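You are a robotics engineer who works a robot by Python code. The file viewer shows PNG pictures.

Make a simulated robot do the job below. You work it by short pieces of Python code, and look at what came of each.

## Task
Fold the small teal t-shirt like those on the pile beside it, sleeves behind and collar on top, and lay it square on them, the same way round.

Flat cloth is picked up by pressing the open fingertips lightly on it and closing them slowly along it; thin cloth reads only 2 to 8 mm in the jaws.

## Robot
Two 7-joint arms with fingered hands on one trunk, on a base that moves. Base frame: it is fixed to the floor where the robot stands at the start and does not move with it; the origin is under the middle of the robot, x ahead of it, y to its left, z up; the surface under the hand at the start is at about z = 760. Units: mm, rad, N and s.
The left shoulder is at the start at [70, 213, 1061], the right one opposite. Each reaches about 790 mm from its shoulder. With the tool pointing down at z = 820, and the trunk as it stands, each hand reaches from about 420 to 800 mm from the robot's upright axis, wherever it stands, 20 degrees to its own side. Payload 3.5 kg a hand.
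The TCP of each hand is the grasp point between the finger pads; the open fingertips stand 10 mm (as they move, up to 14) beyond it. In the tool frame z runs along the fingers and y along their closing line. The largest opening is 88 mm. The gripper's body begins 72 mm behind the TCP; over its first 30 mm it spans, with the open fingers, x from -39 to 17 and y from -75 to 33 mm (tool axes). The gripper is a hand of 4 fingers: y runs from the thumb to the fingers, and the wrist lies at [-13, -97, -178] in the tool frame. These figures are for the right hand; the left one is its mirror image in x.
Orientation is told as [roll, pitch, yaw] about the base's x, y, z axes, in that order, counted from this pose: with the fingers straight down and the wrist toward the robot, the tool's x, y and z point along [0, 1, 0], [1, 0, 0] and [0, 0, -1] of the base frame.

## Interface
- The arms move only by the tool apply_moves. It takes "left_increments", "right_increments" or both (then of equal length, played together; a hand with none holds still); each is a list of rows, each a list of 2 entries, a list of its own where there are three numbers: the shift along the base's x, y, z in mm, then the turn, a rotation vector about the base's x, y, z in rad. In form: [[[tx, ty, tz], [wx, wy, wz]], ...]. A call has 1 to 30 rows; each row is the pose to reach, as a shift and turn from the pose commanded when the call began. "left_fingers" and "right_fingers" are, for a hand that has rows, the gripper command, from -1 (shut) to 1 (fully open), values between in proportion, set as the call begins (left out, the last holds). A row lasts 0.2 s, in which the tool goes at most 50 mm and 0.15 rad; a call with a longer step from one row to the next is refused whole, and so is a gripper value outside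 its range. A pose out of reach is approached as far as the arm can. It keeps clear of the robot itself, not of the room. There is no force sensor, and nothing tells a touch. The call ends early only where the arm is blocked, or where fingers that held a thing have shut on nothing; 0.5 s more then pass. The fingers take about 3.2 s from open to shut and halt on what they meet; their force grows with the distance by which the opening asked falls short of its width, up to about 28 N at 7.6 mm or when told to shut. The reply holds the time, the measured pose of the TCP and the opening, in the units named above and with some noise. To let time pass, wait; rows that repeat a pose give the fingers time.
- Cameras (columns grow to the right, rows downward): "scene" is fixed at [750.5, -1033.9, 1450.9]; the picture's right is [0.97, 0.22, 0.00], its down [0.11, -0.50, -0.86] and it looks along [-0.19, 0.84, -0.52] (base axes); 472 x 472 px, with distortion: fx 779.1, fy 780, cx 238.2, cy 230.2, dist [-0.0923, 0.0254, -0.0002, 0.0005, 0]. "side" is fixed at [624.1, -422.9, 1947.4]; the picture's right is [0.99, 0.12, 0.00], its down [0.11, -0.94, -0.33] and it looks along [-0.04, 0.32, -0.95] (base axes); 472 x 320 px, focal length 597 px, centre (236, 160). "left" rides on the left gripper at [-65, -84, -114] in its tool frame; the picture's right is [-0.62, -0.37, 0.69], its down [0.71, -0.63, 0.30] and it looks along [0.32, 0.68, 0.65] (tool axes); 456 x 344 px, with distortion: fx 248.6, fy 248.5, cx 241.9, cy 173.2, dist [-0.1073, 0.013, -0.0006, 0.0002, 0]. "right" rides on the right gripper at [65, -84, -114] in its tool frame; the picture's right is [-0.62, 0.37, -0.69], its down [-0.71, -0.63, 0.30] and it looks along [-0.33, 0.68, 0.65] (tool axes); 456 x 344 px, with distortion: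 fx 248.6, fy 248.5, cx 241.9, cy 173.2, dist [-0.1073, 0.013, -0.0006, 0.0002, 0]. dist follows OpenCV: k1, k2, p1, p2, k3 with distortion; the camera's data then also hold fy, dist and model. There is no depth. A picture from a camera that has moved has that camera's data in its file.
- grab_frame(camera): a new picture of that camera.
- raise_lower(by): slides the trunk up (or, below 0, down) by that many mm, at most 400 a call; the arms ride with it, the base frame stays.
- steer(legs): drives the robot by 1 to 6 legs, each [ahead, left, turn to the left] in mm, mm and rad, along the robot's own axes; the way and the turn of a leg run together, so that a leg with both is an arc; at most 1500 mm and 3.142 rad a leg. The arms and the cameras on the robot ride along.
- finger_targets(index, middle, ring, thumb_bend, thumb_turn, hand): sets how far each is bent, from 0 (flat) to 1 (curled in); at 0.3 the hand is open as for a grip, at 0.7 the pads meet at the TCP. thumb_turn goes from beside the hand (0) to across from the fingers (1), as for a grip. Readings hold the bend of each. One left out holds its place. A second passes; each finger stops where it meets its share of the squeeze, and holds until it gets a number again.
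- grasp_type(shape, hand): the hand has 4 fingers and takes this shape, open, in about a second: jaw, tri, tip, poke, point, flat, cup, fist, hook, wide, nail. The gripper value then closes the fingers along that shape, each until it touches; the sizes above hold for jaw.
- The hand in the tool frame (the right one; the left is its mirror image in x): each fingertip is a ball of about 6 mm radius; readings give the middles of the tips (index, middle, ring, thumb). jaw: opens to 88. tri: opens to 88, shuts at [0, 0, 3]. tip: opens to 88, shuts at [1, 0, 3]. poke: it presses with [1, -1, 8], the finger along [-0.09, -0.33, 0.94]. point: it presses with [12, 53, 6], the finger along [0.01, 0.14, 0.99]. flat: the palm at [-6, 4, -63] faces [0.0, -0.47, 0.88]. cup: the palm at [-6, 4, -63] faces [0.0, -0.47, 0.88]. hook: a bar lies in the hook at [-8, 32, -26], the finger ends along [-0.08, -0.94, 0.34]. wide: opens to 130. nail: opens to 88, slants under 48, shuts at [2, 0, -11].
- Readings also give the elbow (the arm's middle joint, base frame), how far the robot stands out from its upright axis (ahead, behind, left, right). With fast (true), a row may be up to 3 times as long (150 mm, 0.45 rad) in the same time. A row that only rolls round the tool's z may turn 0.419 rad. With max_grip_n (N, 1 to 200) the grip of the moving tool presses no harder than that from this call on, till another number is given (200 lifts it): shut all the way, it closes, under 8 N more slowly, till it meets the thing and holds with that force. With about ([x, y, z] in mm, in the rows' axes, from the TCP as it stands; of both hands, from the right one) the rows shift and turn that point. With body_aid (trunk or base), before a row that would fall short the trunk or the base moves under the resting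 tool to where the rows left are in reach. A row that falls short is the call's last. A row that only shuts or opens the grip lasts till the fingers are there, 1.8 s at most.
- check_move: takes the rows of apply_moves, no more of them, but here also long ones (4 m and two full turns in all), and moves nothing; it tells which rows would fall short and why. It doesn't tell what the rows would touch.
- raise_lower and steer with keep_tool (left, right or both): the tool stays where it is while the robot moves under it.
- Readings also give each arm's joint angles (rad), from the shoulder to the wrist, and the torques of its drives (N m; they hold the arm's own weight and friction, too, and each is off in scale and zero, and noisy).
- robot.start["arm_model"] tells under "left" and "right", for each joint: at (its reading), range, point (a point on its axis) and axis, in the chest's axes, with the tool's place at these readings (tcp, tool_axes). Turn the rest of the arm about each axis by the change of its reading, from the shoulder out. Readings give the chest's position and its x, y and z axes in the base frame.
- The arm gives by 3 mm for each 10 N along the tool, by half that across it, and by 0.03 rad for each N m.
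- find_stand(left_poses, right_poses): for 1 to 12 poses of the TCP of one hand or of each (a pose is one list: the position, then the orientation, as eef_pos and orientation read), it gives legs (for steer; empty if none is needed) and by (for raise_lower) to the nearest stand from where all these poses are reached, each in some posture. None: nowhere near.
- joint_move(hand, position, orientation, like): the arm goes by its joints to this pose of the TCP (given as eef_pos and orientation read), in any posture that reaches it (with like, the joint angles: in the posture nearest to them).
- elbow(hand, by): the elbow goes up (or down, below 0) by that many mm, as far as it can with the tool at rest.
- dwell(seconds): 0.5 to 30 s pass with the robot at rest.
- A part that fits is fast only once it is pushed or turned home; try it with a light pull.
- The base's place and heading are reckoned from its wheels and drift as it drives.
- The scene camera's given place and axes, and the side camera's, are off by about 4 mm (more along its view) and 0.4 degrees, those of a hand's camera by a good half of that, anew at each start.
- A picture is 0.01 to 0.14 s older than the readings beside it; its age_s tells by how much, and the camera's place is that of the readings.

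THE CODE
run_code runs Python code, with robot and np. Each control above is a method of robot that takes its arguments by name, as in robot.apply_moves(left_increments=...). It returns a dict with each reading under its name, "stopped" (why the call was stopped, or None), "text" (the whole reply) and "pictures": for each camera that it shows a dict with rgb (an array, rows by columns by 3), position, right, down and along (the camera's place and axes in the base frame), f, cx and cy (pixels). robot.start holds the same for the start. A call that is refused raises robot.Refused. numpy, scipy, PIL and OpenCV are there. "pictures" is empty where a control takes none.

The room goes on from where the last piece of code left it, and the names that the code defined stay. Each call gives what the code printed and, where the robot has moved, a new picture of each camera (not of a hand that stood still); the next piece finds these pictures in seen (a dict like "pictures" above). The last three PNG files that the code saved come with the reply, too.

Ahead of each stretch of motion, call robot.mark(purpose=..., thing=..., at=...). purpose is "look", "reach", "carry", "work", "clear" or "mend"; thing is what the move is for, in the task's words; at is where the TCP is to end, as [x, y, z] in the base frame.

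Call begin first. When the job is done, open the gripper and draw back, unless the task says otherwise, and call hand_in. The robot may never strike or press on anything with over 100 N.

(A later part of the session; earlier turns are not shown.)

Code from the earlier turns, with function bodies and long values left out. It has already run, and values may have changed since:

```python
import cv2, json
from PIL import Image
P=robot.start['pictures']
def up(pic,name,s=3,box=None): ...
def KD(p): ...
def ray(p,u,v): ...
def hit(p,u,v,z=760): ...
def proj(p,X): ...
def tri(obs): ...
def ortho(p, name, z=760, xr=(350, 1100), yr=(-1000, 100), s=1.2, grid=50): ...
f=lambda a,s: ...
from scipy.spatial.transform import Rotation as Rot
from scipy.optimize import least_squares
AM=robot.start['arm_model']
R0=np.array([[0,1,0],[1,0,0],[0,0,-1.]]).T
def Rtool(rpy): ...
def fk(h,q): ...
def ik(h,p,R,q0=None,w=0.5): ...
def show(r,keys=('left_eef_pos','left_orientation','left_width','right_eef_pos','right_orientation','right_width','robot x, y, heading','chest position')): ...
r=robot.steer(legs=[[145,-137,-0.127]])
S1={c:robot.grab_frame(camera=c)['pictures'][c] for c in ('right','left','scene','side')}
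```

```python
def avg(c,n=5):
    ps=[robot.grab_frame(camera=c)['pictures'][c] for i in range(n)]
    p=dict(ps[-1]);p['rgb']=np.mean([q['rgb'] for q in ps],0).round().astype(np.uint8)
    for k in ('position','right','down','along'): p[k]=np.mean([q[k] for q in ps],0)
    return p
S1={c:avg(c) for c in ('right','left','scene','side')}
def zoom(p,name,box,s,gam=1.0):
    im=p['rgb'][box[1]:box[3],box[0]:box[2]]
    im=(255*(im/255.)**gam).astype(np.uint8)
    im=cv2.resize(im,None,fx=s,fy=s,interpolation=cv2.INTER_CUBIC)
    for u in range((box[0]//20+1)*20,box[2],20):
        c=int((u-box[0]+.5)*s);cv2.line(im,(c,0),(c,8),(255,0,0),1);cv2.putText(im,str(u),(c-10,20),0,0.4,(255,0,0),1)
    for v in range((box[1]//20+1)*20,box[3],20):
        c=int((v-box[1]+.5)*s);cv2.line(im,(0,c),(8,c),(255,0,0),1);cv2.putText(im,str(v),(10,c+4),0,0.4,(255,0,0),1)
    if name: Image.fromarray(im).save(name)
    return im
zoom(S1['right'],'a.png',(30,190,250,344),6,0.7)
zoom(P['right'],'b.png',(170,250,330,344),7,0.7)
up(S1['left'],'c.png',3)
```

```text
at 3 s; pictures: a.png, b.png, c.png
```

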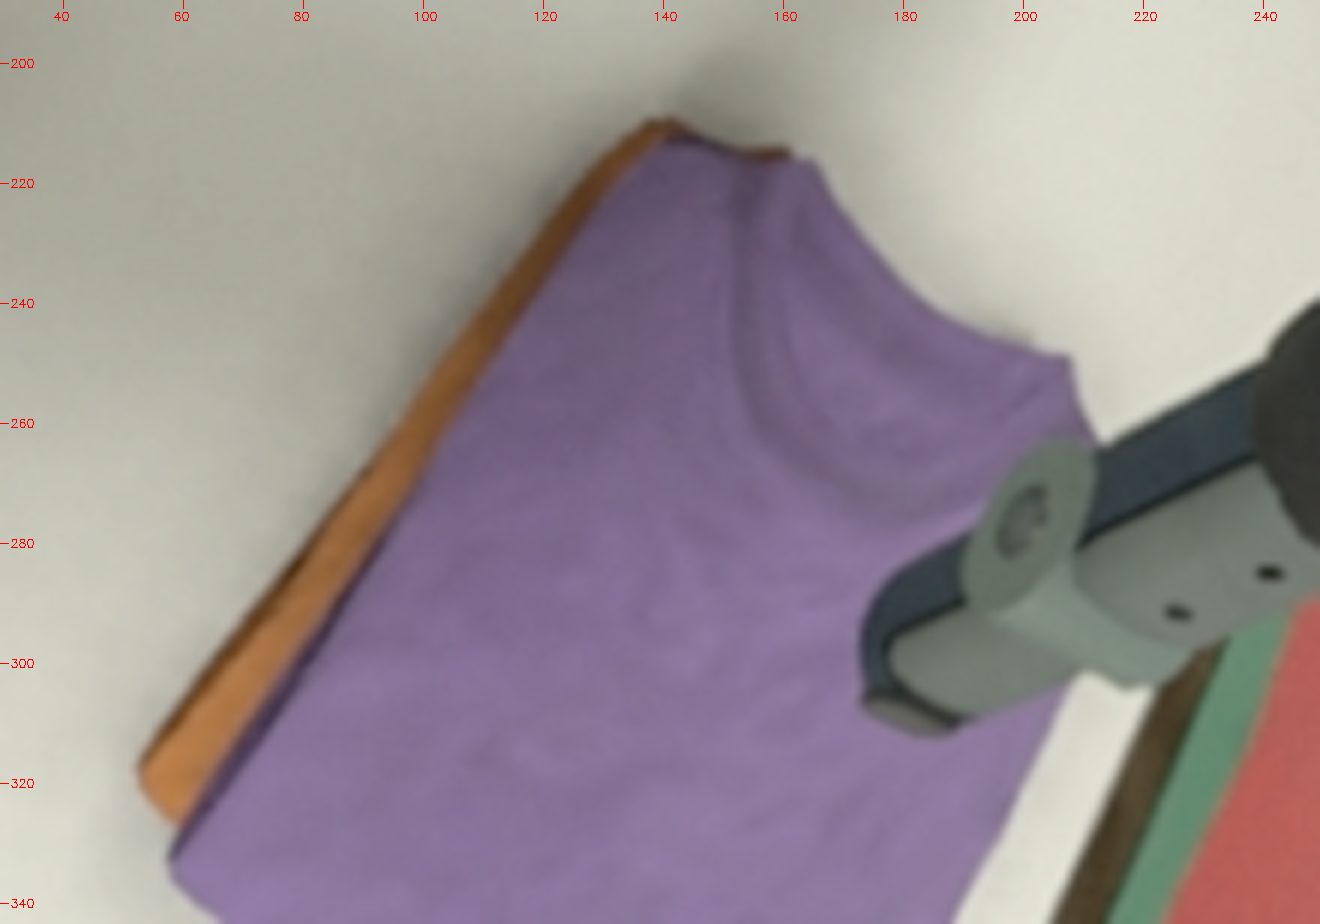

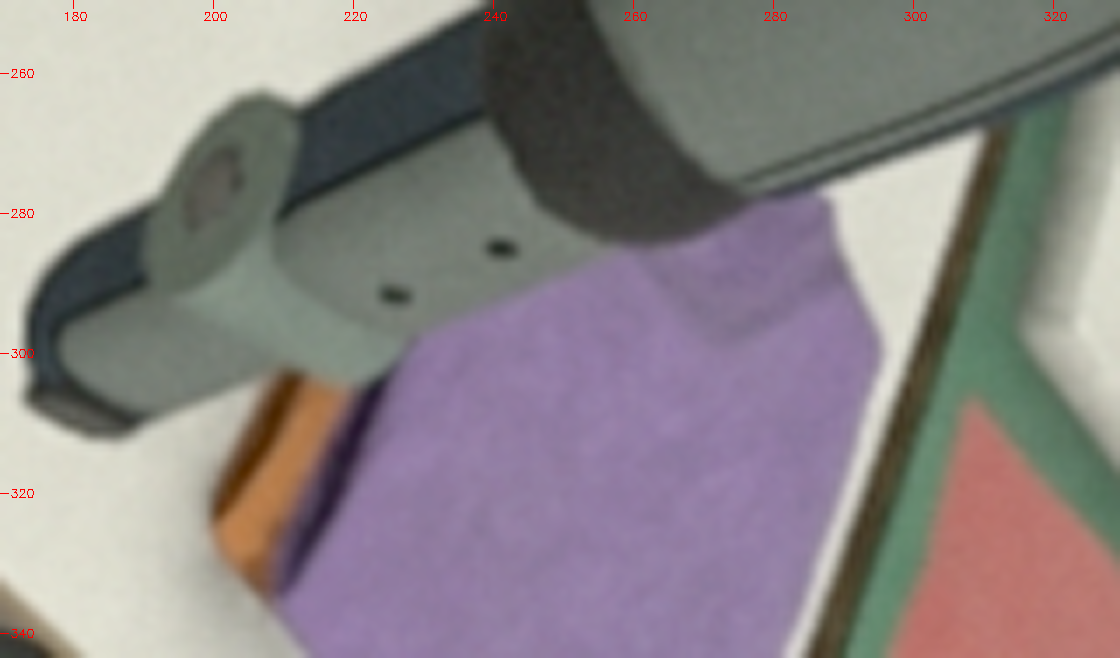

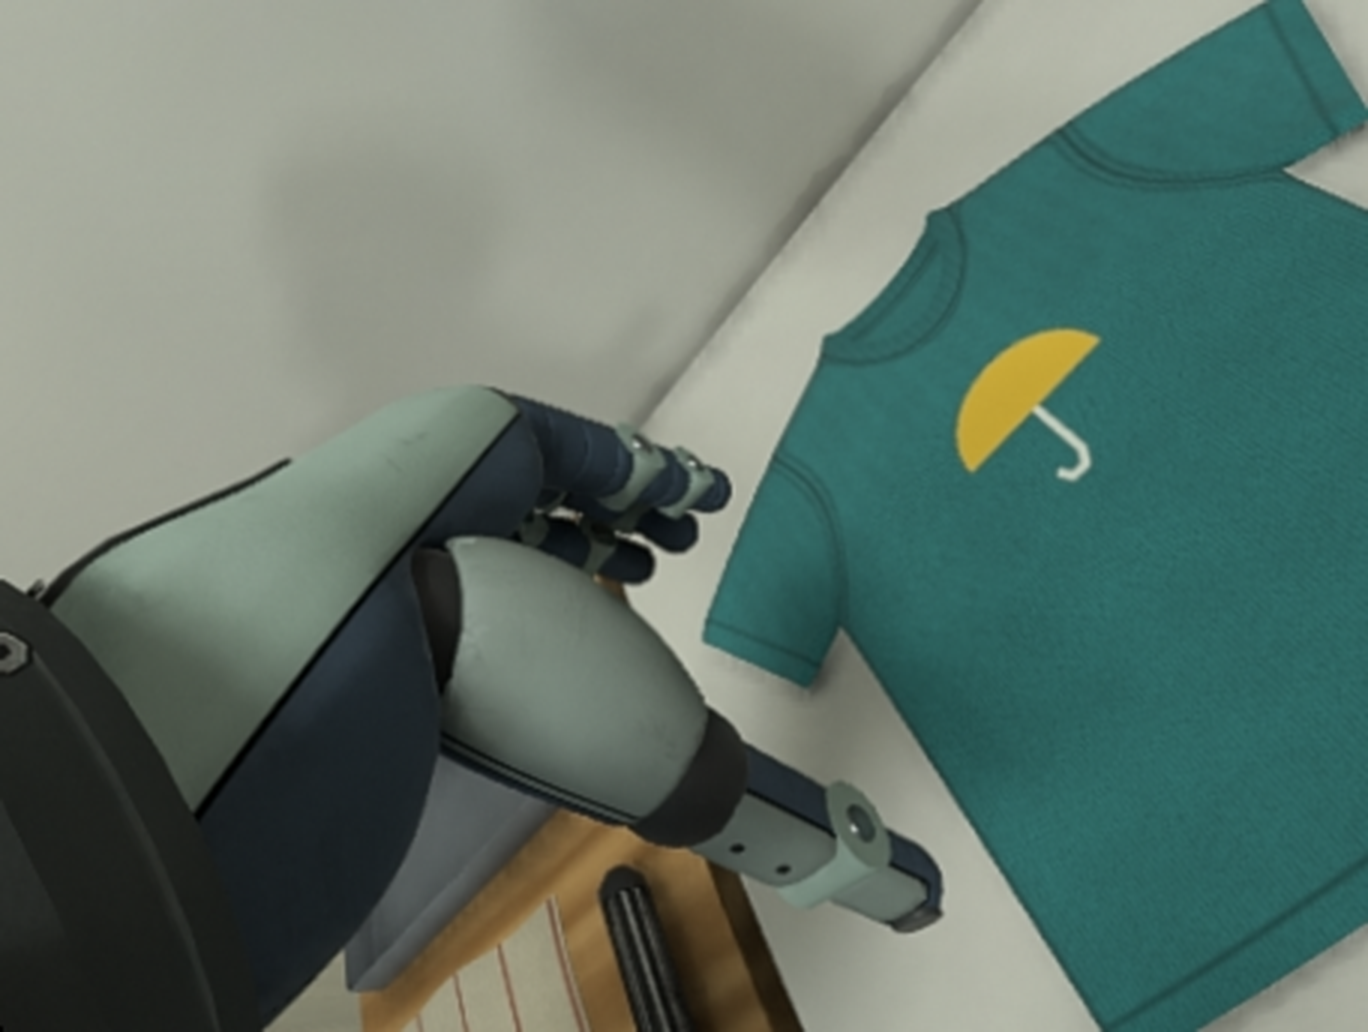

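```python
V={'sc':P['scene'],'si':P['side'],'r0':P['right'],'l0':P['left'],'r1':S1['right'],'l1':S1['left']}
g=lambda a,s,o=(0,0):((a[0]+.5)/s-.5+o[0],(a[1]+.5)/s-.5+o[1])
OB={
'hemL':{'sc':g((612,688),2.5),'si':g((638,502),3),'r0':g((30,205),3),'l0':(415.5,147)},
'hemR':{'sc':g((412,999),2.5),'si':g((518,930),3),'r0':g((429,702),3)},
'slL1':{'sc':g((965,718),2.5),'si':g((951,525),3),'r0':g((348,71),3),'l1':g((811,686),3),'l0':(310.5,83)},
'slL2':{'sc':g((1112,703),2.5),'si':g((1080,486),3),'r0':g((398,3),3),'l1':g((703,641),3),'l0':(276,82.5)},
'pitL':{'sc':g((980,763),2.5),'si':g((963,579),3),'r0':g((397,115),3),'l1':g((841,627),3)},
'pitR':{'r0':g((661,481),3),'r1':g((312,306),3),'l1':g((1284,171),3),'sc':g((853,1119),2.5)},
'slR1':{'r0':g((683,532),3),'r1':g((341,369),3),'sc':g((805,1163),2.5)},
'umbL':{'sc':g((959,872),2.5),'si':g((945,732),3),'r0':g((503,245),3),'r1':g((66,11),3),'l1':g((972,473),3)},
'umbR':{'sc':g((923,976),2.5),'si':g((915,863),3),'r0':g((581,352),3),'r1':g((183,144),3),'l1':g((1101,340),3)},
'umbC':{'sc':g((941,922),2.5),'si':g((930,797),3),'r0':g((542,299),3),'r1':g((124,77),3),'l1':g((1034,408),3)},
'neckL':{'si':g((1179,784),3),'r0':g((623,190),3),'l1':g((824,338),3)},
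'neckR':{'si':g((1154,933),3),'r0':g((691,290),3),'l1':g((928,214),3),'r1':g((389,82),3)},
'tabNL':{'sc':g((585,571),2.5),'si':g((594,312),3),'l0':(358,255)},
'tabFL':{'si':g((1382,496),3),'l0':(236,61)},
'pNeckR':{'r0':g((830,200),7,(170,250)),'r1':g((1072,356),6,(30,190))},
'pNL':{'r0':g((275,600),7,(170,250)),'r1':g((168,862),6,(30,190))},
'oNL':{'r0':g((213,522),7,(170,250)),'r1':g((138,772),6,(30,190))},
'red':{'r0':g((972,396),7,(170,250)),'r1':g((765,862),3)},
}
names=list(OB);cams=list(V)
def adj(p,d,odo=None):
    q=dict(p);R=Rot.from_rotvec(d[3:]).as_matrix();q['position']=p['position']+d[:3]
    for k in('right','down','along'):q[k]=R@p[k]
    if odo is not None:
        Rz=Rot.from_rotvec([0,0,odo[2]]).as_matrix();c=np.array([138,-147,0])
        q['position']=Rz@(q['position']-c)+c+[odo[0],odo[1],0]
        for k in('right','down','along'):q[k]=Rz@q[k]
    return q
def unpack(x):
    d=x[:24].reshape(4,6);odo=x[24:27];e=x[27:51].reshape(4,6)
    return {'sc':adj(V['sc'],d[0]),'si':adj(V['si'],d[1]),'r0':adj(V['r0'],d[2]+e[0]),'l0':adj(V['l0'],d[3]+e[1]),'r1':adj(V['r1'],d[2]+e[2],odo),'l1':adj(V['l1'],d[3]+e[3],odo)},x[51:].reshape(-1,3)
sig=np.r_[[3,3,3,.005,.005,.005]*2,[3,3,3,.006,.006,.006]*2,4,4,.008,[.7,.7,.7,.002,.002,.002]*4]
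def res(x):
    C,X=unpack(x);o=[x[:51]/sig]
    for n,Xn in zip(names,X):
        for c,uv in OB[n].items(): o.append((proj(C[c],Xn)-uv)/0.6)
    return np.concatenate(o)
x0=np.r_[np.zeros(51),np.concatenate([tri([(V[c],*uv) for c,uv in OB[n].items()])[0] for n in names])]
s=least_squares(res,x0,loss='soft_l1',x_scale=np.r_[sig,np.ones(len(x0)-51)]);C,X=unpack(s.x)
np.set_printoptions(precision=3,suppress=True)
print(s.x[:24].reshape(4,6),s.x[24:27],s.cost)
TH=-0.132;U=np.array([np.cos(TH),np.sin(TH),0]);Vv=np.array([-np.sin(TH),np.cos(TH),0]);Z=np.array([0,0,1.])
uv=lambda X:np.array([np.dot(X,U),np.dot(X,Vv),X[2]]); W=lambda u,v,z:u*U+v*Vv+z*Z
for n,Xn in zip(names,X):print(n,Xn.round(1),uv(Xn).round(1),{c:(proj(C[c],Xn)-o).round(1).tolist() for c,o in OB[n].items()})
BA=s.x.copy()
```

```text
[[-1.002  1.009 -0.524  0.002  0.003 -0.001]
 [ 0.879 -0.663  1.377 -0.001 -0.003 -0.   ]
 [-0.957  0.557 -3.913 -0.001  0.004  0.007]
 [ 1.081 -0.894  1.969 -0.001 -0.003  0.   ]] [ 0.285 -1.554  0.002] 17.083616960673016
hemL [533.3 -41.3 760.4] [534.1  29.3 760.4] {'sc': [0.3, -0.3], 'si': [-0.3, 0.4], 'r0': [-0.0, 0.2], 'l0': [-0.1, 0.1]}
hemR [ 493.8 -337.8  759.8] [ 534.  -269.8  759.8] {'sc': [-0.0, 0.1], 'si': [-0.3, -0.0], 'r0': [0.1, -0.2]}
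slL1 [752.4 -32.6 763.3] [750.1  66.7 763.3] {'sc': [-0.0, 0.4], 'si': [0.2, 0.0], 'r0': [0.1, -0.2], 'l1': [-0.8, 0.8], 'l0': [0.9, -0.3]}
slL2 [840.6   6.7 761.3] [832.4 117.3 761.3] {'sc': [-0.5, 0.1], 'si': [0.3, 0.3], 'r0': [-0.3, -0.2], 'l1': [0.1, -0.5], 'l0': [-0.6, 0.1]}
pitL [764.2 -69.  758.6] [766.6  32.2 758.6] {'sc': [0.1, -0.4], 'si': [0.3, 0.0], 'r0': [-0.2, 0.2], 'l1': [0.3, -0.1]}
pitR [ 722.1 -371.   760.3] [ 764.7 -272.7  760.3] {'r0': [0.1, 0.3], 'r1': [-0.4, 0.1], 'l1': [-0.1, -0.1], 'sc': [0.2, -0.1]}
slR1 [ 703.3 -405.   762.2] [ 750.4 -308.9  762.2] {'r0': [-0.1, -0.2], 'r1': [0.2, -0.2], 'sc': [-0.3, 0.1]}
umbL [ 758.5 -177.2  760.7] [775.2 -75.8 760.7] {'sc': [-0.1, -0.0], 'si': [-0.2, 0.0], 'r0': [-0.0, -0.1], 'r1': [0.1, 0.2], 'l1': [-0.3, 0.1]}
umbR [ 746.  -265.8  760.9] [ 774.4 -165.3  760.9] {'sc': [-0.1, 0.1], 'si': [0.2, 0.1], 'r0': [-0.3, 0.1], 'r1': [-0.1, -0.2], 'l1': [-0.0, -0.2]}
umbC [ 752.1 -221.4  761.1] [ 774.7 -120.5  761.1] {'sc': [0.1, -0.1], 'si': [0.0, -0.1], 'r0': [-0.0, -0.1], 'r1': [0.1, 0.1], 'l1': [0.2, 0.0]}
neckL [ 915.8 -192.8  760.4] [933.2 -70.6 760.4] {'si': [0.1, -0.5], 'r0': [0.2, 0.3], 'l1': [0.1, -0.0]}
neckR [ 902.6 -291.8  760.2] [ 933.2 -170.5  760.2] {'si': [-0.0, -0.1], 'r0': [0.2, 0.2], 'l1': [0.1, 0.3], 'r1': [0.2, -0.2]}
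tabNL [482.5 102.5 755.2] [464.8 165.2 755.2] {'sc': [0.2, 0.0], 'si': [-0.2, -0.3], 'l0': [0.1, -0.1]}
tabFL [1051.6   25.9  757.2] [1039.1  164.1  757.2] {'si': [-0.0, 0.1], 'l0': [-0.1, 0.1]}
pNeckR [ 612.1 -647.3  786.7] [ 692.  -561.1  786.7] {'r0': [0.0, -0.4], 'r1': [-0.0, 0.3]}
pNL [ 426.9 -510.7  785.6] [ 490.4 -450.1  785.6] {'r0': [-0.0, -0.3], 'r1': [0.0, 0.2]}
oNL [ 437.1 -500.8  765.6] [ 499.2 -439.   765.6] {'r0': [-0.0, -0.0], 'r1': [0.0, 0.0]}
red [ 628.2 -830.8  727.1] [ 732.1 -740.8  727.1] {'r0': [0.0, 3.5], 'r1': [-0.1, -0.8]}
at 3 s; pictures: none, as the robot has not moved
```

```python
def ort(p,name=None,z=760,ur=(440,1000),vr=(-400,180),s=1.8,grid=50,gam=0.8,marks=()):
    Wd=int((vr[1]-vr[0])*s);H=int((ur[1]-ur[0])*s)
    vs=vr[1]-np.arange(Wd)/s;us=ur[1]-np.arange(H)/s
    vv,uu=np.meshgrid(vs,us)
    X=uu[...,None]*U+vv[...,None]*Vv+z*Z
    m=proj(p,X).astype(np.float32)
    im=cv2.remap(p['rgb'],m[...,0],m[...,1],cv2.INTER_CUBIC)
    im=(255*(im/255.)**gam).astype(np.uint8)
    if grid:
        ov=im.copy()
        for x in range(int(np.ceil(ur[0]/grid)*grid),int(ur[1])+1,grid):
            r=int(round((ur[1]-x)*s));cv2.line(ov,(0,r),(Wd,r),(255,255,0),1)
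            for q in(im,ov):cv2.putText(q,str(x),(2,r-2),0,0.42,(255,0,0),1)
        for y in range(int(np.ceil(vr[0]/grid)*grid),int(vr[1])+1,grid):
            c=int(round((vr[1]-y)*s));cv2.line(ov,(c,0),(c,H),(255,255,0),1)
            for q in(im,ov):cv2.putText(q,str(y),(c+2,12),0,0.42,(255,0,0),1)
        im=cv2.addWeighted(im,0.75,ov,0.25,0)
    for a,b in marks: cv2.circle(im,(int((vr[1]-b)*s),int((ur[1]-a)*s)),4,(255,0,255),1)
    if name:Image.fromarray(im).save(name)
    return im
def side_by(ims,name): 
    h=max(i.shape[0] for i in ims);Image.fromarray(np.hstack([np.pad(i,((0,h-i.shape[0]),(0,4),(0,0))) for i in ims])).save(name)
side_by([ort(C[k],z=786,ur=(450,730),vr=(-660,-400),s=2.6,grid=20) for k in('r0','r1')],'a.png')
ort(C['si'],'b.png',z=760.5);ort(C['l1'],'c.png',z=760.5)
```

```text
at 3 s; pictures: a.png, b.png, c.png
```

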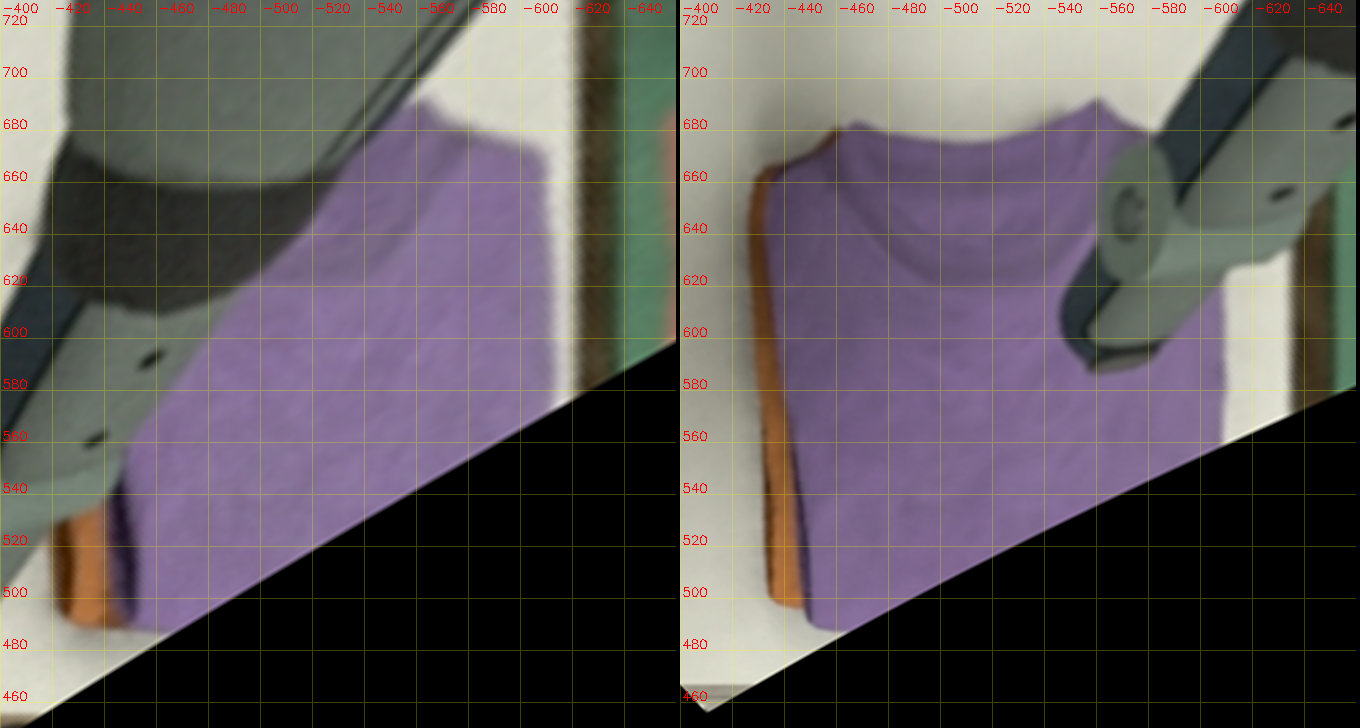

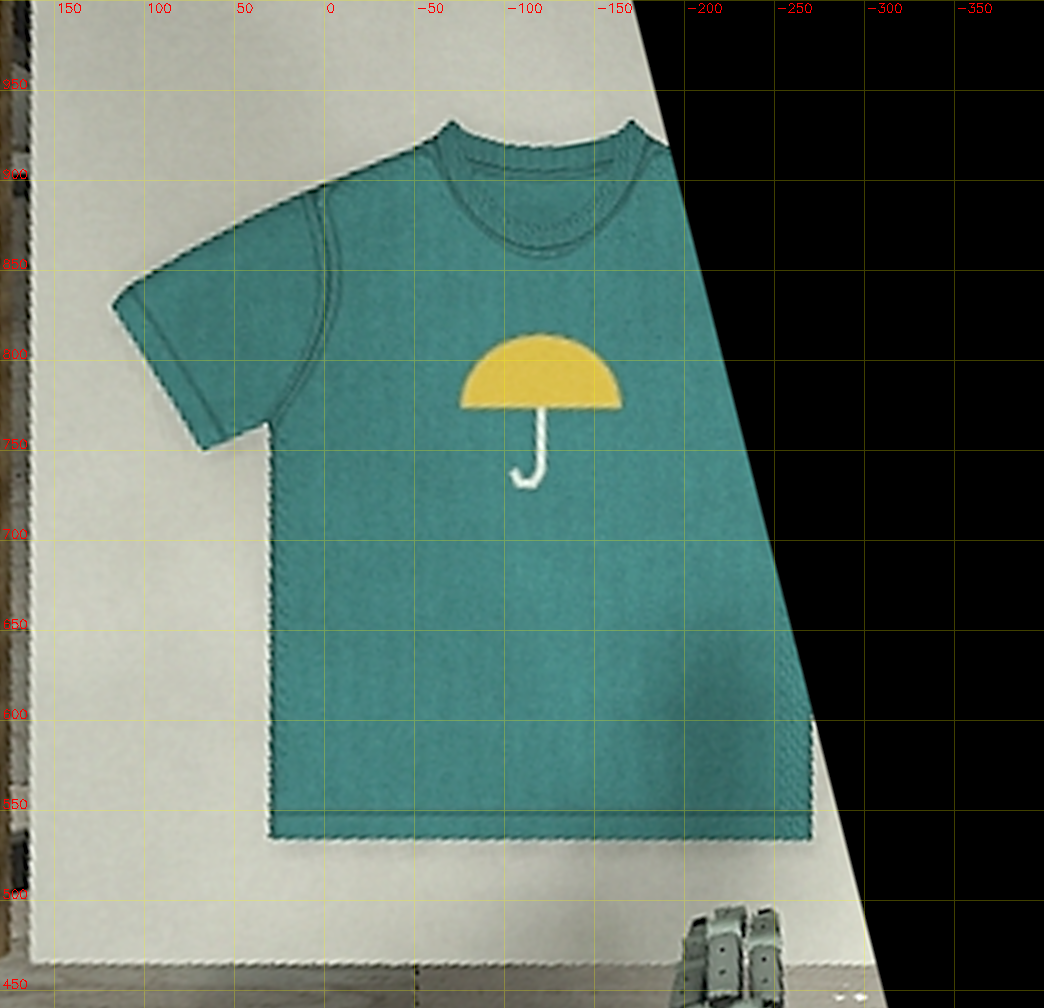

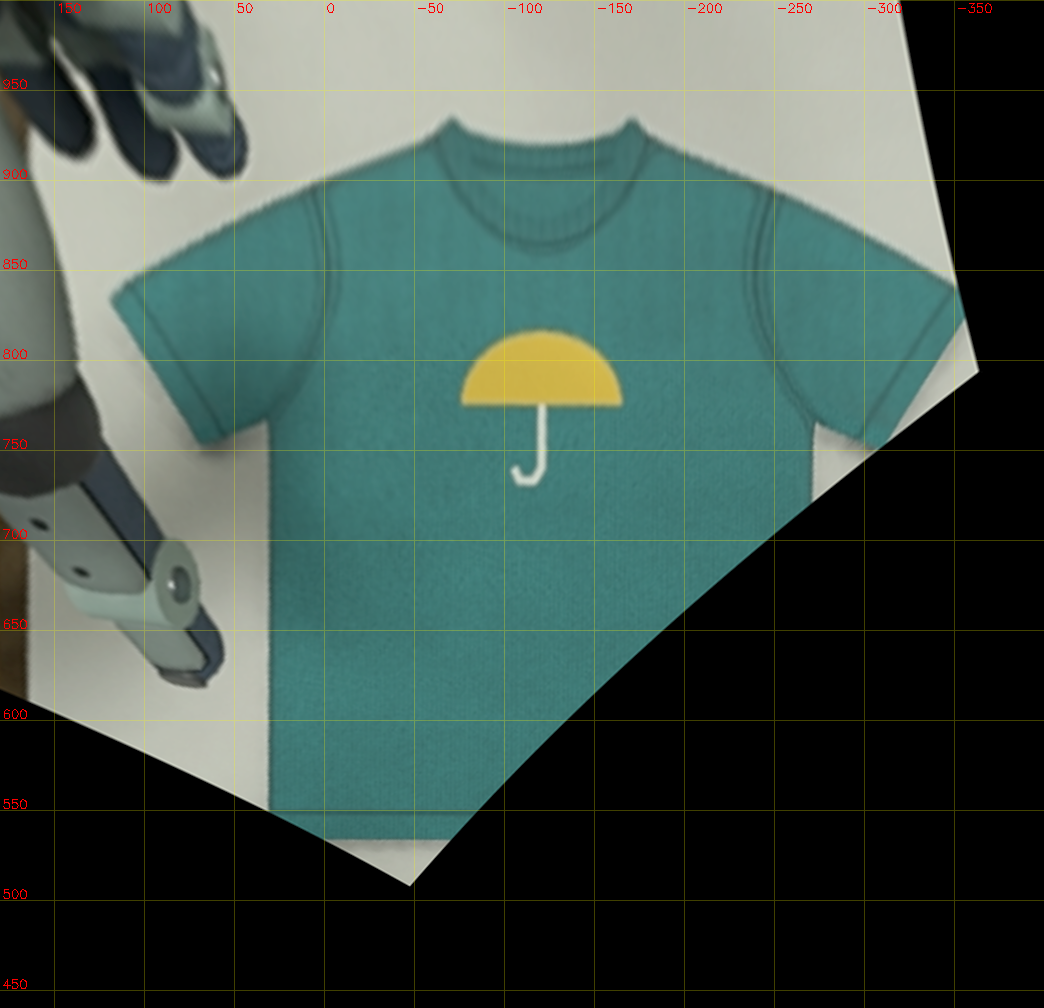

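```python
from scipy.interpolate import PchipInterpolator, CubicSpline
from scipy.spatial.transform import Slerp
RT=Rot.from_rotvec([0,0,TH]).as_matrix()
CMD={};LAST={}
def sync(r,hands=('left','right')):
    for h in hands: CMD[h]=(np.array(r[h+'_eef_pos'],float),Rtool(r[h+'_orientation']))
sync(r);LAST=r
def cur(h):
    p,R=CMD[h];return np.r_[uv(p),Rot.from_matrix(RT.T@R@R0.T).as_euler('xyz')]
def pose(w): return W(*w[:3]),RT@Rtool(w[3:6])
def rows_of(h,ws):
    p0,Rc=CMD[h];o=[]
    for w in ws:
        p,R=pose(w);o.append([(p-p0).round(2).tolist(),Rot.from_matrix(R@Rc.T).as_rotvec().round(4).tolist()])
    return o
def spline(h,wps,n,ease=True,start=None):
    P_=np.array([cur(h) if start is None else start]+[np.array(w,float) for w in wps])
    d=np.maximum(np.linalg.norm(np.diff(P_[:,:3],axis=0),axis=1),300*np.linalg.norm(np.diff(P_[:,3:],axis=0),axis=1))+1e-6
    t=np.r_[0,np.cumsum(d)]/d.sum();s_=np.arange(1,n+1)/n
    if ease: s_=0.45*s_+0.55*(0.5-0.5*np.cos(np.pi*s_))
    return PchipInterpolator(t,P_)(s_)
gv=lambda w:float(np.clip(2*w/88-1,-1,1))
def rep(r,hands=('left','right')):
    print('t',r['time'],'stopped:',r['stopped'],'chest z',r['chest position'][2])
    for h in hands:
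        m=np.r_[uv(np.array(r[h+'_eef_pos'])),Rot.from_matrix(RT.T@Rtool(r[h+'_orientation'])@R0.T).as_euler('xyz')]
        print(' ',h,'meas',m[:3].round(1),m[3:].round(3),'err',(m-cur(h))[:3].round(1),'w',r[h+'_width'],'tq',r[h+'_joint torques'],'\n     tips',r[h+'_fingertips'],'bend',r[h+'_bend'])
def go(L=None,R=None,lf=None,rf=None,check=False,quiet=False,**kw):
    global LAST
    a={}
    if L is not None:a['left_increments']=rows_of('left',L)
    if R is not None:a['right_increments']=rows_of('right',R)
    if check:
        c=robot.check_move(**a);print(c['text'][:900]);return c
    if lf is not None:a['left_fingers']=lf
    if rf is not None:a['right_fingers']=rf
    r=robot.apply_moves(**a,**kw);LAST=r
    if L is not None:CMD['left']=pose(L[-1])
    if R is not None:CMD['right']=pose(R[-1])
    hs=[h for h,x in(('left',L),('right',R)) if x is not None]
    if not quiet or r['stopped']:rep(r,hs)
    if r['stopped'] or 'short' in r['text']:print(r['text'][:600])
    return r
VC=-120.3
L=spline('left',[[580,VC+118,860,0,0,0],[567,VC+122,786,0,0,0]],12)
Rr=spline('right',[[575,VC-140,860,0,0,0],[567,VC-122,786,0,0,0]],12)
c=go(L,Rr,check=True)
if 'every row' in c['text']:
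    robot.mark(purpose='reach',thing='hem of the teal t-shirt',at=W(567,VC+122,772).round().tolist())
    r=go(L,Rr,gv(50),gv(50))
```

```text
right hand would fall short: row 3, 4, 5, 6, 7 (row 3: the arm would meet the robot's body; short by 4.0 mm and 0.0 rad; another posture of the arm reaches the last pose; with body_aid the robot looks for a place from which the rows are in reach)
left fingertips at the last pose, as now bent (base frame): [[608.0, -83.0, 785.0], [611.0, -69.0, 784.0], [613.0, -55.0, 787.0], [511.0, -65.0, 786.0]]
right fingertips at the last pose, as now bent (base frame): [[578.0, -315.0, 785.0], [577.0, -329.0, 784.0], [575.0, -343.0, 787.0], [479.0, -307.0, 786.0]]
at 3 s; pictures: scene, side
```

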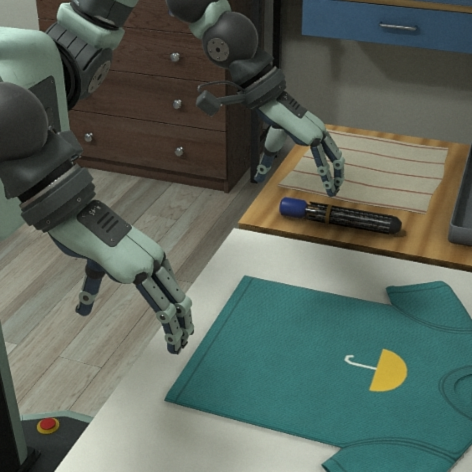

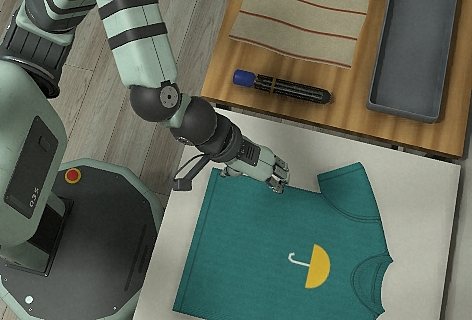

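```python
def chk(L=None,R=None):
    a={}
    if L is not None:a['left_increments']=rows_of('left',L)
    if R is not None:a['right_increments']=rows_of('right',R)
    t=robot.check_move(**a)['text'];return '\n'.join(l for l in t.split('\n') if 'fingertips' not in l)[:700]
for mid in ([600,VC-200,860,0,0,0],[620,VC-160,860,0,0,0],[580,VC-260,850,0,0,0],[600,VC-160,870,0,0,0.3]):
    Rr=spline('right',[mid,[567,VC-122,786,0,0,0]],12)
    print(mid,chk(L,Rr))
for ub,pb in((565,0),(520,0.2),(505,0.3),(540,0.15)):
    seq=lambda s:[[620,VC+s*160,860,0,0,0],[567,VC+s*122,786,0,0,0],[567,VC+s*122,768,0,0,0],[565,VC+s*122,850,0,pb*.4,0],[560,VC+s*122,950,0,pb*.8,0],[(560+ub)/2,VC+s*122,1040,0,pb,0],[ub,VC+s*122,1125,0,pb,0],[ub+100,VC+s*122,1050,0,pb/2,0],[ub+200,VC+s*122,960,0,0,0],[ub+300,VC+s*122,850,0,0,0],[ub+360,VC+s*122,775,0,0,0]]
    print(ub,pb,chk(seq(1),seq(-1)))
```

```text
[600, -320.3, 860, 0, 0, 0] every row is in reach
[620, -280.3, 860, 0, 0, 0] every row is in reach
[580, -380.3, 850, 0, 0, 0] every row is in reach
[600, -280.3, 870, 0, 0, 0.3] every row is in reach
565 0 left hand would fall short: row 11 (row 11: the arm is stretched; short by 34.0 mm and 0.0 rad; no clear posture reaches the last pose from here; it does with the base 100.0 mm ahead and 0.0 to the left; with body_aid the robot looks for a place from which the rows are in reach)
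right hand would fall short: row 11 (row 11: the arm is stretched; short by 34.0 mm and 0.0 rad; no clear posture reaches the last pose from here; it does with the base 100.0 mm ahead and 0.0 to the left; with body_aid the robot looks for a place from which the rows are in reach)
520 0.2 every row is in reach
505 0.3 every row is in reach
540 0.15 every row is in reach
at 3 s; pictures: scene, side
```

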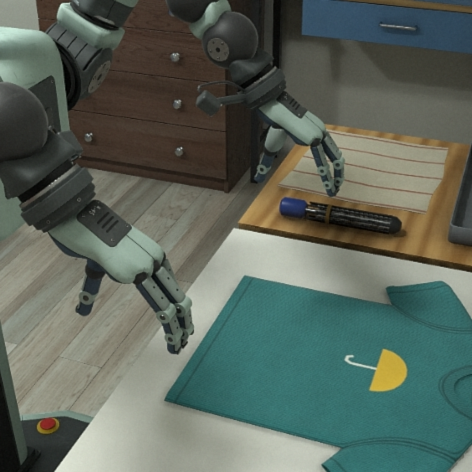

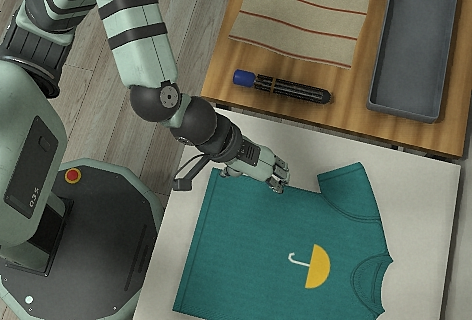

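```python
L=spline('left',[[590,VC+116,860,0,0,0],[567,VC+122,786,0,0,0]],12)
Rr=spline('right',[[600,VC-170,860,0,0,0],[567,VC-122,786,0,0,0]],12)
t=chk(L,Rr);print(t)
if 'every row' in t:
    robot.mark(purpose='reach',thing='hem of the teal t-shirt',at=W(567,VC+122,772).round().tolist())
    r=go(L,Rr,gv(50),gv(50))
    S2={c:avg(c,3) for c in ('right','left')}
    up(S2['left'],'a.png',2.5);up(S2['right'],'b.png',2.5)
```

```text
every row is in reach
t 6.0 stopped: None chest z 1060.9
  left meas [565.4   3.  786.5] [-0.003 -0.002  0.003] err [-1.6  1.3  0.5] w 51.0 tq [11.32, 1.19, 1.69, -1.68, 0.01, 0.62, -0.04] 
     tips [[-5.8, 31.3, 3.9], [9.2, 31.8, 3.2], [23.0, 31.7, -0.2], [0.0, -32.0, 3.0]] bend [0.47, 0.47, 0.47, 0.47, 0.99]
  right meas [ 565.4 -241.5  786.5] [-0.003 -0.003 -0.001] err [-1.6  0.8  0.5] w 51.8 tq [10.6, 2.28, -0.17, -1.49, 0.29, 0.27, -0.07] 
     tips [[5.3, 31.5, 3.9], [-9.3, 30.7, 2.7], [-22.4, 31.9, 0.1], [-0.3, -31.5, 3.0]] bend [0.47, 0.47, 0.47, 0.45, 1.0]
at 6 s; pictures: scene, right, left, side, a.png, b.png
```

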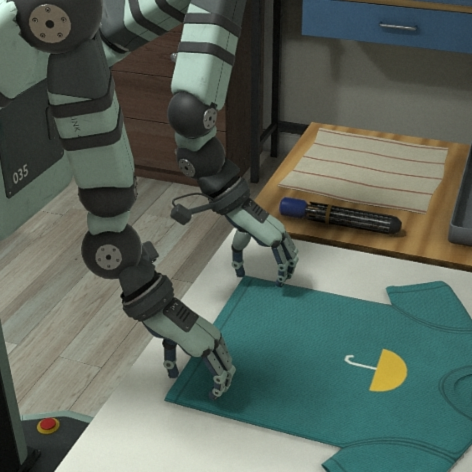

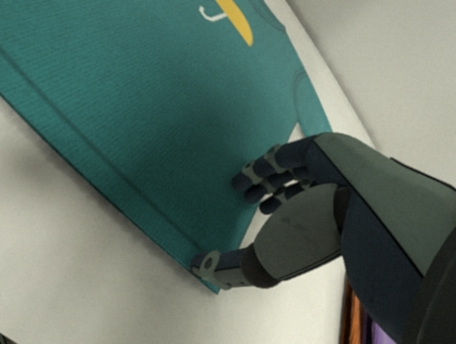

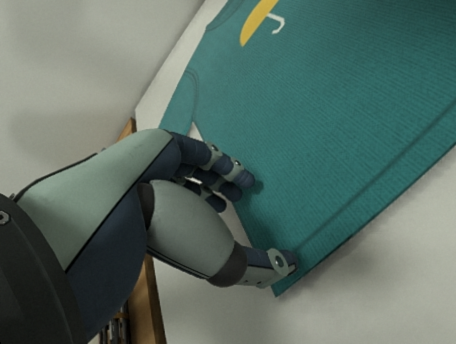

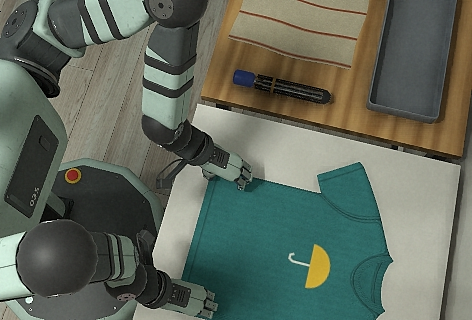

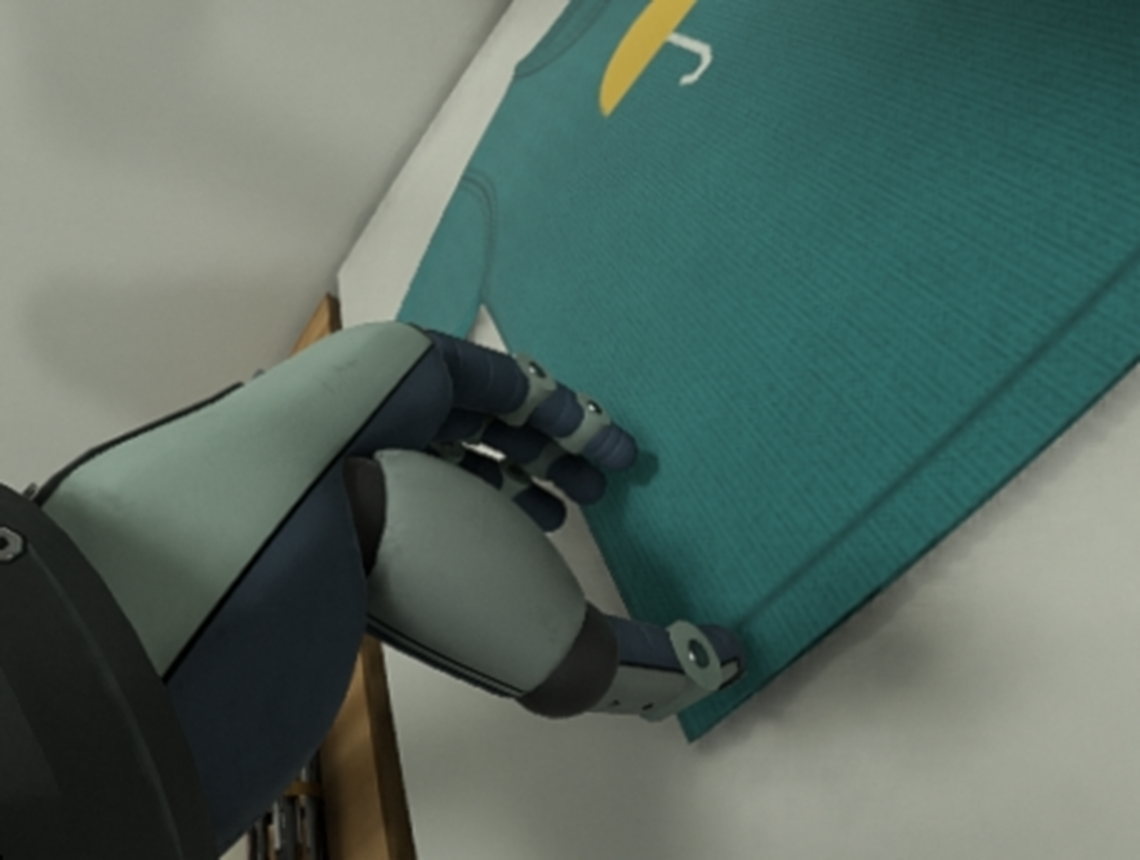

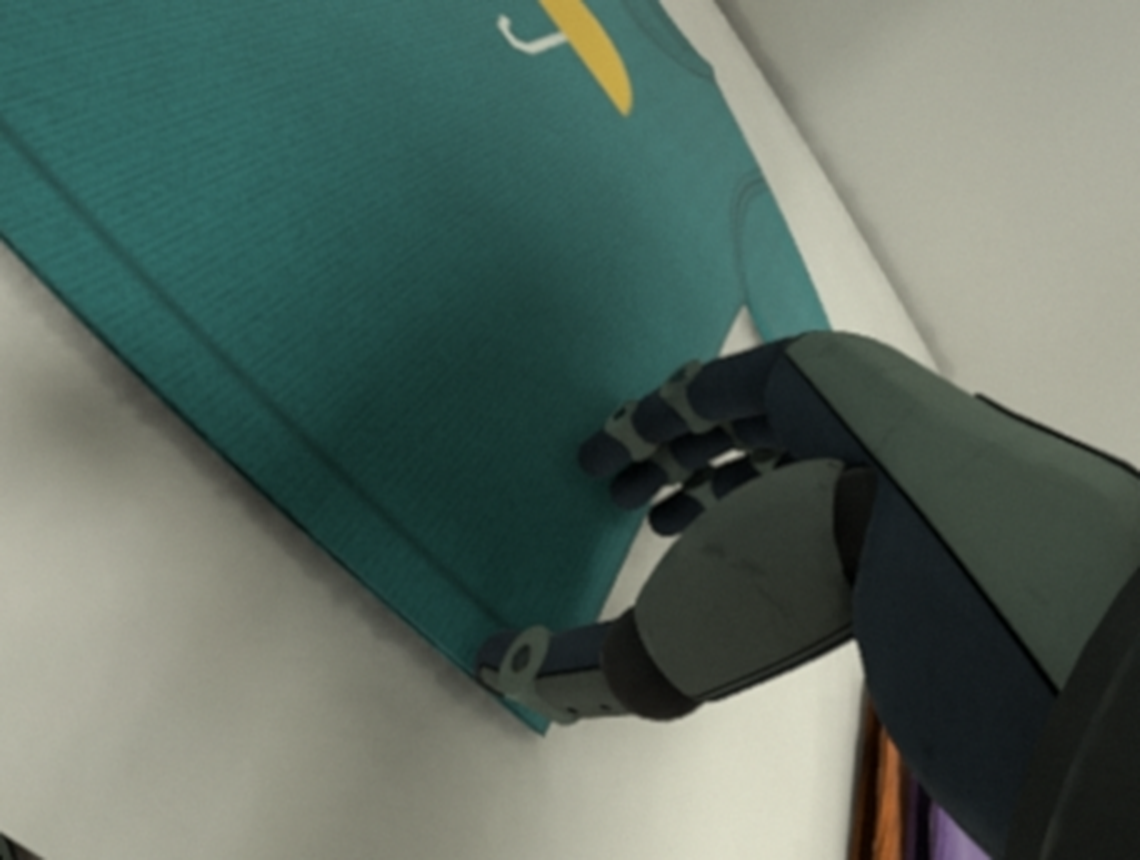

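```python
def camadj(p,h):
    # mount correction (rotation only), carried with the camera
    i={'right':2,'left':3}[h];p0=P[h];Rc0=np.array([p0['right'],p0['down'],p0['along']]);Rc=np.array([p['right'],p['down'],p['along']])
    w=Rc.T@(Rc0@BA[i*6+3:i*6+6]);return adj(p,np.r_[0,0,0,w])
def tipsW(r,h):
    R=Rtool(r[h+'_orientation']);return np.array([uv(np.array(r[h+'_eef_pos'])+R@np.array(t)) for t in r[h+'_fingertips']])
ims=[]
for h,vr in(('left',(-100,60)),('right',(-300,-140))):
    p=camadj(S2[h],h);T=tipsW(r,h);print(h,T.round(1))
    ims.append(ort(p,z=760.5,ur=(500,820),vr=vr,s=3.2,grid=20,marks=T[:,:2]))
    print('tip px',[proj(p,W(*t)).round(0)*2.5 for t in T])
side_by(ims,'a.png')
print('L corner',uv(tri([(camadj(S2['left'],'left'),*g((691,741),2.5)),(C['si'],*OB['hemL']['si']),(C['sc'],*OB['hemL']['sc'])])[0]))
print('R corner',uv(tri([(camadj(S2['right'],'right'),*g((545,735),2.5)),(C['si'],*OB['hemR']['si']),(C['sc'],*OB['hemR']['sc'])])[0]))
side_by([zoom(seen['scene'],None,(200,220,320,310),5),zoom(seen['scene'],None,(140,330,260,420),5)],'b.png')
for h in('left','right'):print(h,[proj(C['sc'],W(*t)).round(1) for t in tipsW(r,h)])
```

```text
left [[596.7  -2.7 782.7]
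 [597.2  12.3 783.3]
 [597.   26.1 786.7]
 [533.4   2.9 783.4]]
tip px [array([615., 450.]), array([582.5, 485. ]), array([545., 515.]), array([707.5, 657.5])]
right [[ 596.9 -236.2  782.7]
 [ 596.1 -250.8  783.9]
 [ 597.3 -263.9  786.6]
 [ 533.9 -241.8  783.4]]
tip px [array([600., 455.]), array([635. , 492.5]), array([670. , 517.5]), array([510., 660.])]
L corner [532.471  32.715 756.691]
R corner [ 534.663 -271.522  762.807]
left [array([276.8, 281.6]), array([280.1, 276. ]), array([282.8, 269.4]), array([238.5, 271.2])]
right [array([220. , 380.7]), array([215.1, 387.2]), array([212. , 392.6]), array([172.7, 371.4])]
at 6 s; pictures: a.png, b.png
```

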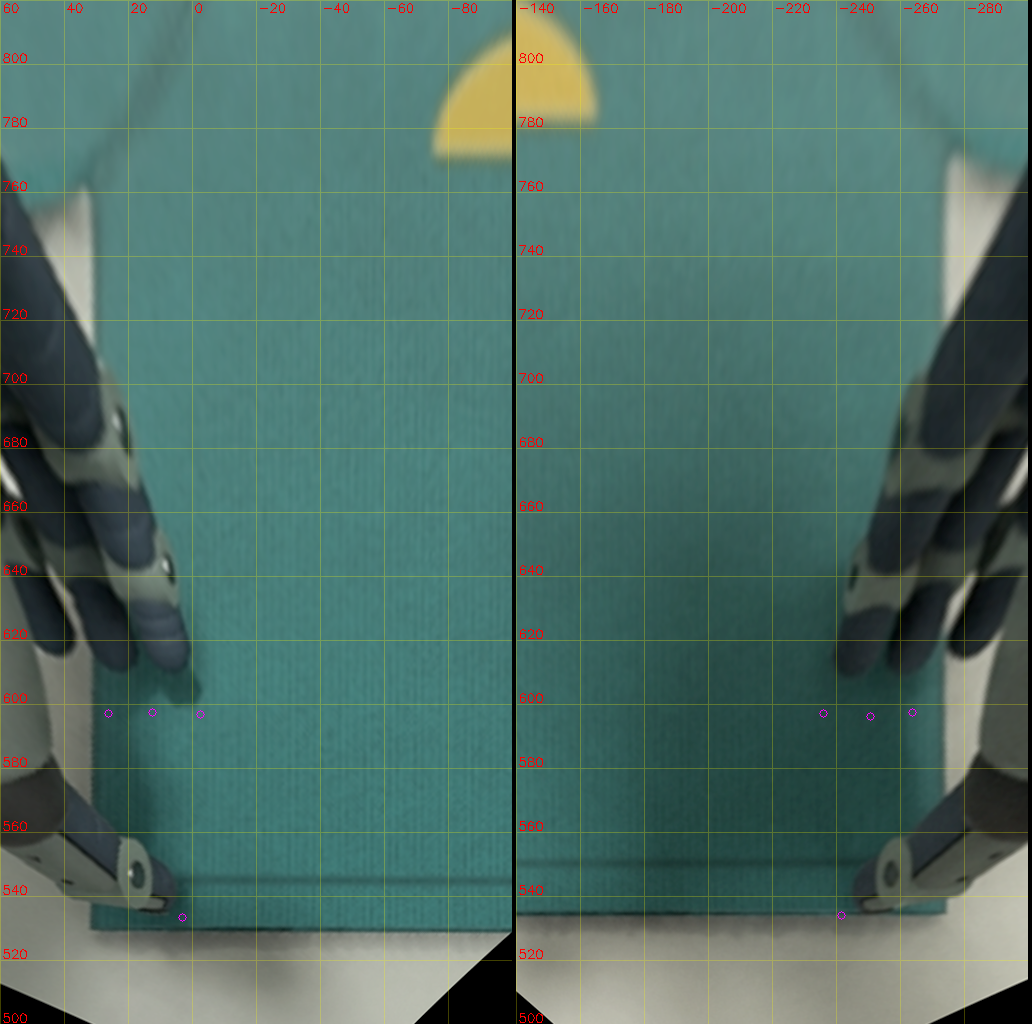

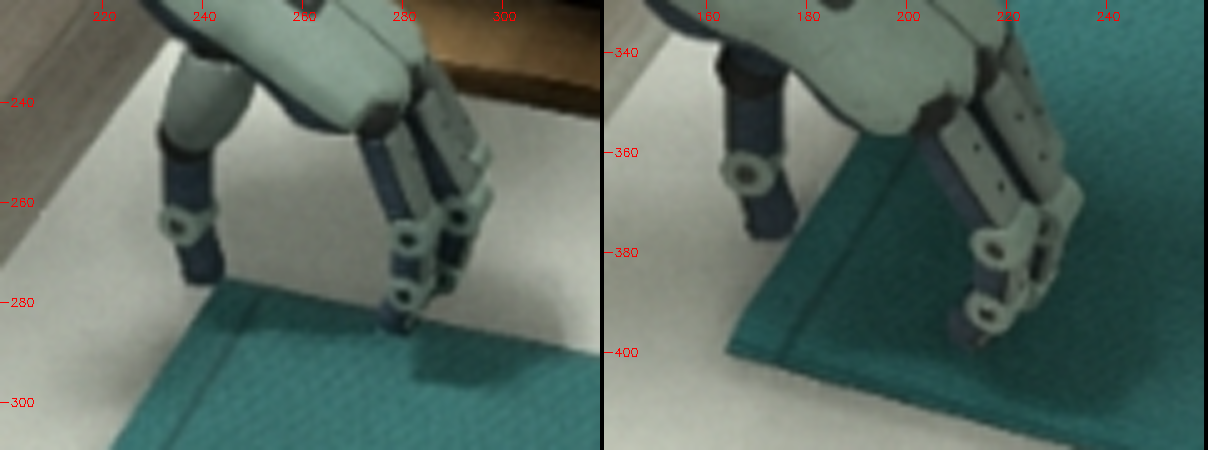

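```python
def jac(h,r):
    q=np.array(r[h+'_joint angles']);p,R,_=fk(h,q);J=np.zeros((6,7))
    for i in range(7):
        d=np.zeros(7);d[i]=1e-4;p2,R2,_=fk(h,q+d);J[:3,i]=(p2-p)/1e-4/1000;J[3:,i]=Rot.from_matrix(R2@R.T).as_rotvec()/1e-4
    return J
def force(h,r,r0):
    J=jac(h,r)[:3];dt=np.array(r[h+'_joint torques'])-np.array(r0[h+'_joint torques'])
    w=np.array([1,1,1.5,1.5,4,4,4.])
    return -np.linalg.lstsq(J.T*w[:,None],dt*w,rcond=None)[0]
def line(h,w,n):
    a=cur(h);return [a+(np.array(w,float)-a)*(i+1)/n for i in range(n)]
r0_=go(line('left',[567,VC+122,775,0,0,0],2),line('right',[571,VC-122,775,0,0,0],2))
r=go(line('left',[567,VC+122,770,0,0,0],2),line('right',[571,VC-122,770,0,0,0],2))
for h in('left','right'):print(h,force(h,r,r0_).round(1))
```

```text
t 7.5 stopped: None chest z 1060.9
  left meas [564.9   2.3 775.8] [-0.003 -0.002  0.003] err [-2.1  0.6  0.8] w 51.0 tq [12.17, 0.73, 1.98, -1.18, 0.14, 0.47, 0.01] 
     tips [[-5.8, 31.3, 3.9], [9.2, 31.8, 3.2], [23.0, 31.7, -0.2], [0.0, -32.0, 3.0]] bend [0.47, 0.47, 0.47, 0.47, 0.99]
  right meas [ 569.  -241.3  776.3] [-0.003 -0.003 -0.001] err [-2.   1.   1.3] w 51.8 tq [10.82, 2.48, 0.1, -1.09, 0.44, 0.42, 0.03] 
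     tips [[5.3, 31.5, 3.9], [-9.3, 30.7, 2.7], [-22.4, 31.9, 0.1], [-0.3, -31.5, 3.0]] bend [0.47, 0.47, 0.47, 0.45, 1.0]
t 8.4 stopped: None chest z 1061.0
  left meas [564.5   2.7 770.8] [-0.003 -0.003  0.003] err [-2.5  1.   0.8] w 51.0 tq [11.62, 0.42, 1.76, -1.52, -0.02, 0.62, -0.09] 
     tips [[-5.8, 31.3, 3.9], [9.2, 31.8, 3.2], [23.0, 31.7, -0.2], [0.0, -32.0, 3.0]] bend [0.47, 0.47, 0.47, 0.47, 0.99]
  right meas [ 569.6 -241.1  773. ] [-0.003 -0.005 -0.001] err [-1.4  1.2  3. ] w 51.8 tq [9.46, 2.62, -0.14, -1.02, 0.2, -0.05, -0.11] 
     tips [[5.1, 30.1, 4.1], [-9.3, 30.7, 2.7], [-22.4, 31.9, 0.1], [-0.3, -31.5, 3.0]] bend [0.48, 0.47, 0.47, 0.45, 1.0]
left [-1.8  0.7  2.9]
right [-1.   0.   5.8]
at 8 s; pictures: scene, right, left, side
```

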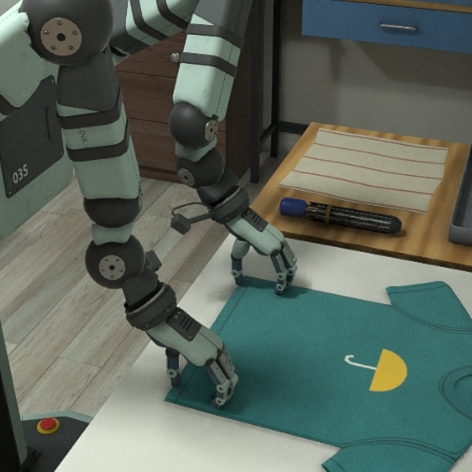

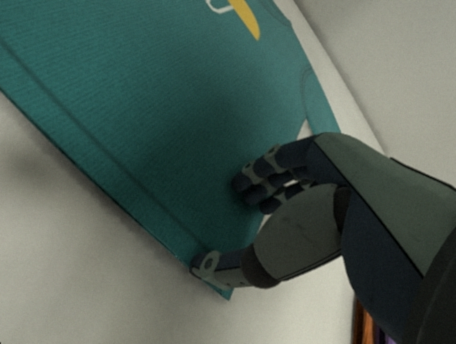

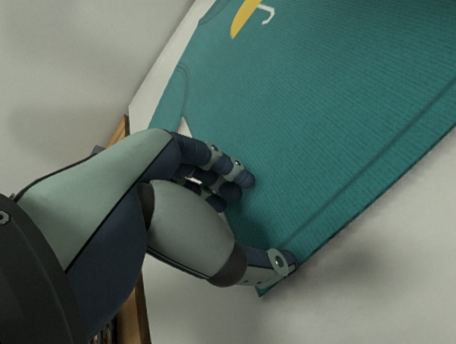

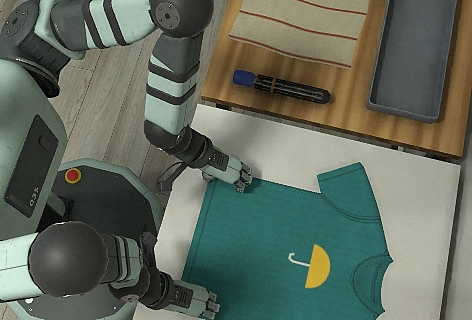

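```python
r=go(line('left',[568,VC+122,766.5,0,0,0],2),None)
print(force('left',r,r0_).round(1))
```

```text
t 9.3 stopped: None chest z 1061.0
  left meas [565.7   2.8 769.3] [-0.004 -0.003  0.004] err [-2.3  1.1  2.8] w 51.0 tq [10.61, 0.78, 1.65, -1.2, -0.1, 0.12, -0.08] 
     tips [[-5.8, 31.3, 3.9], [9.2, 31.8, 3.2], [23.0, 31.7, -0.2], [0.0, -32.0, 3.0]] bend [0.47, 0.47, 0.47, 0.47, 0.99]
[-1.   0.6  5.5]
at 9 s; pictures: scene, side
```

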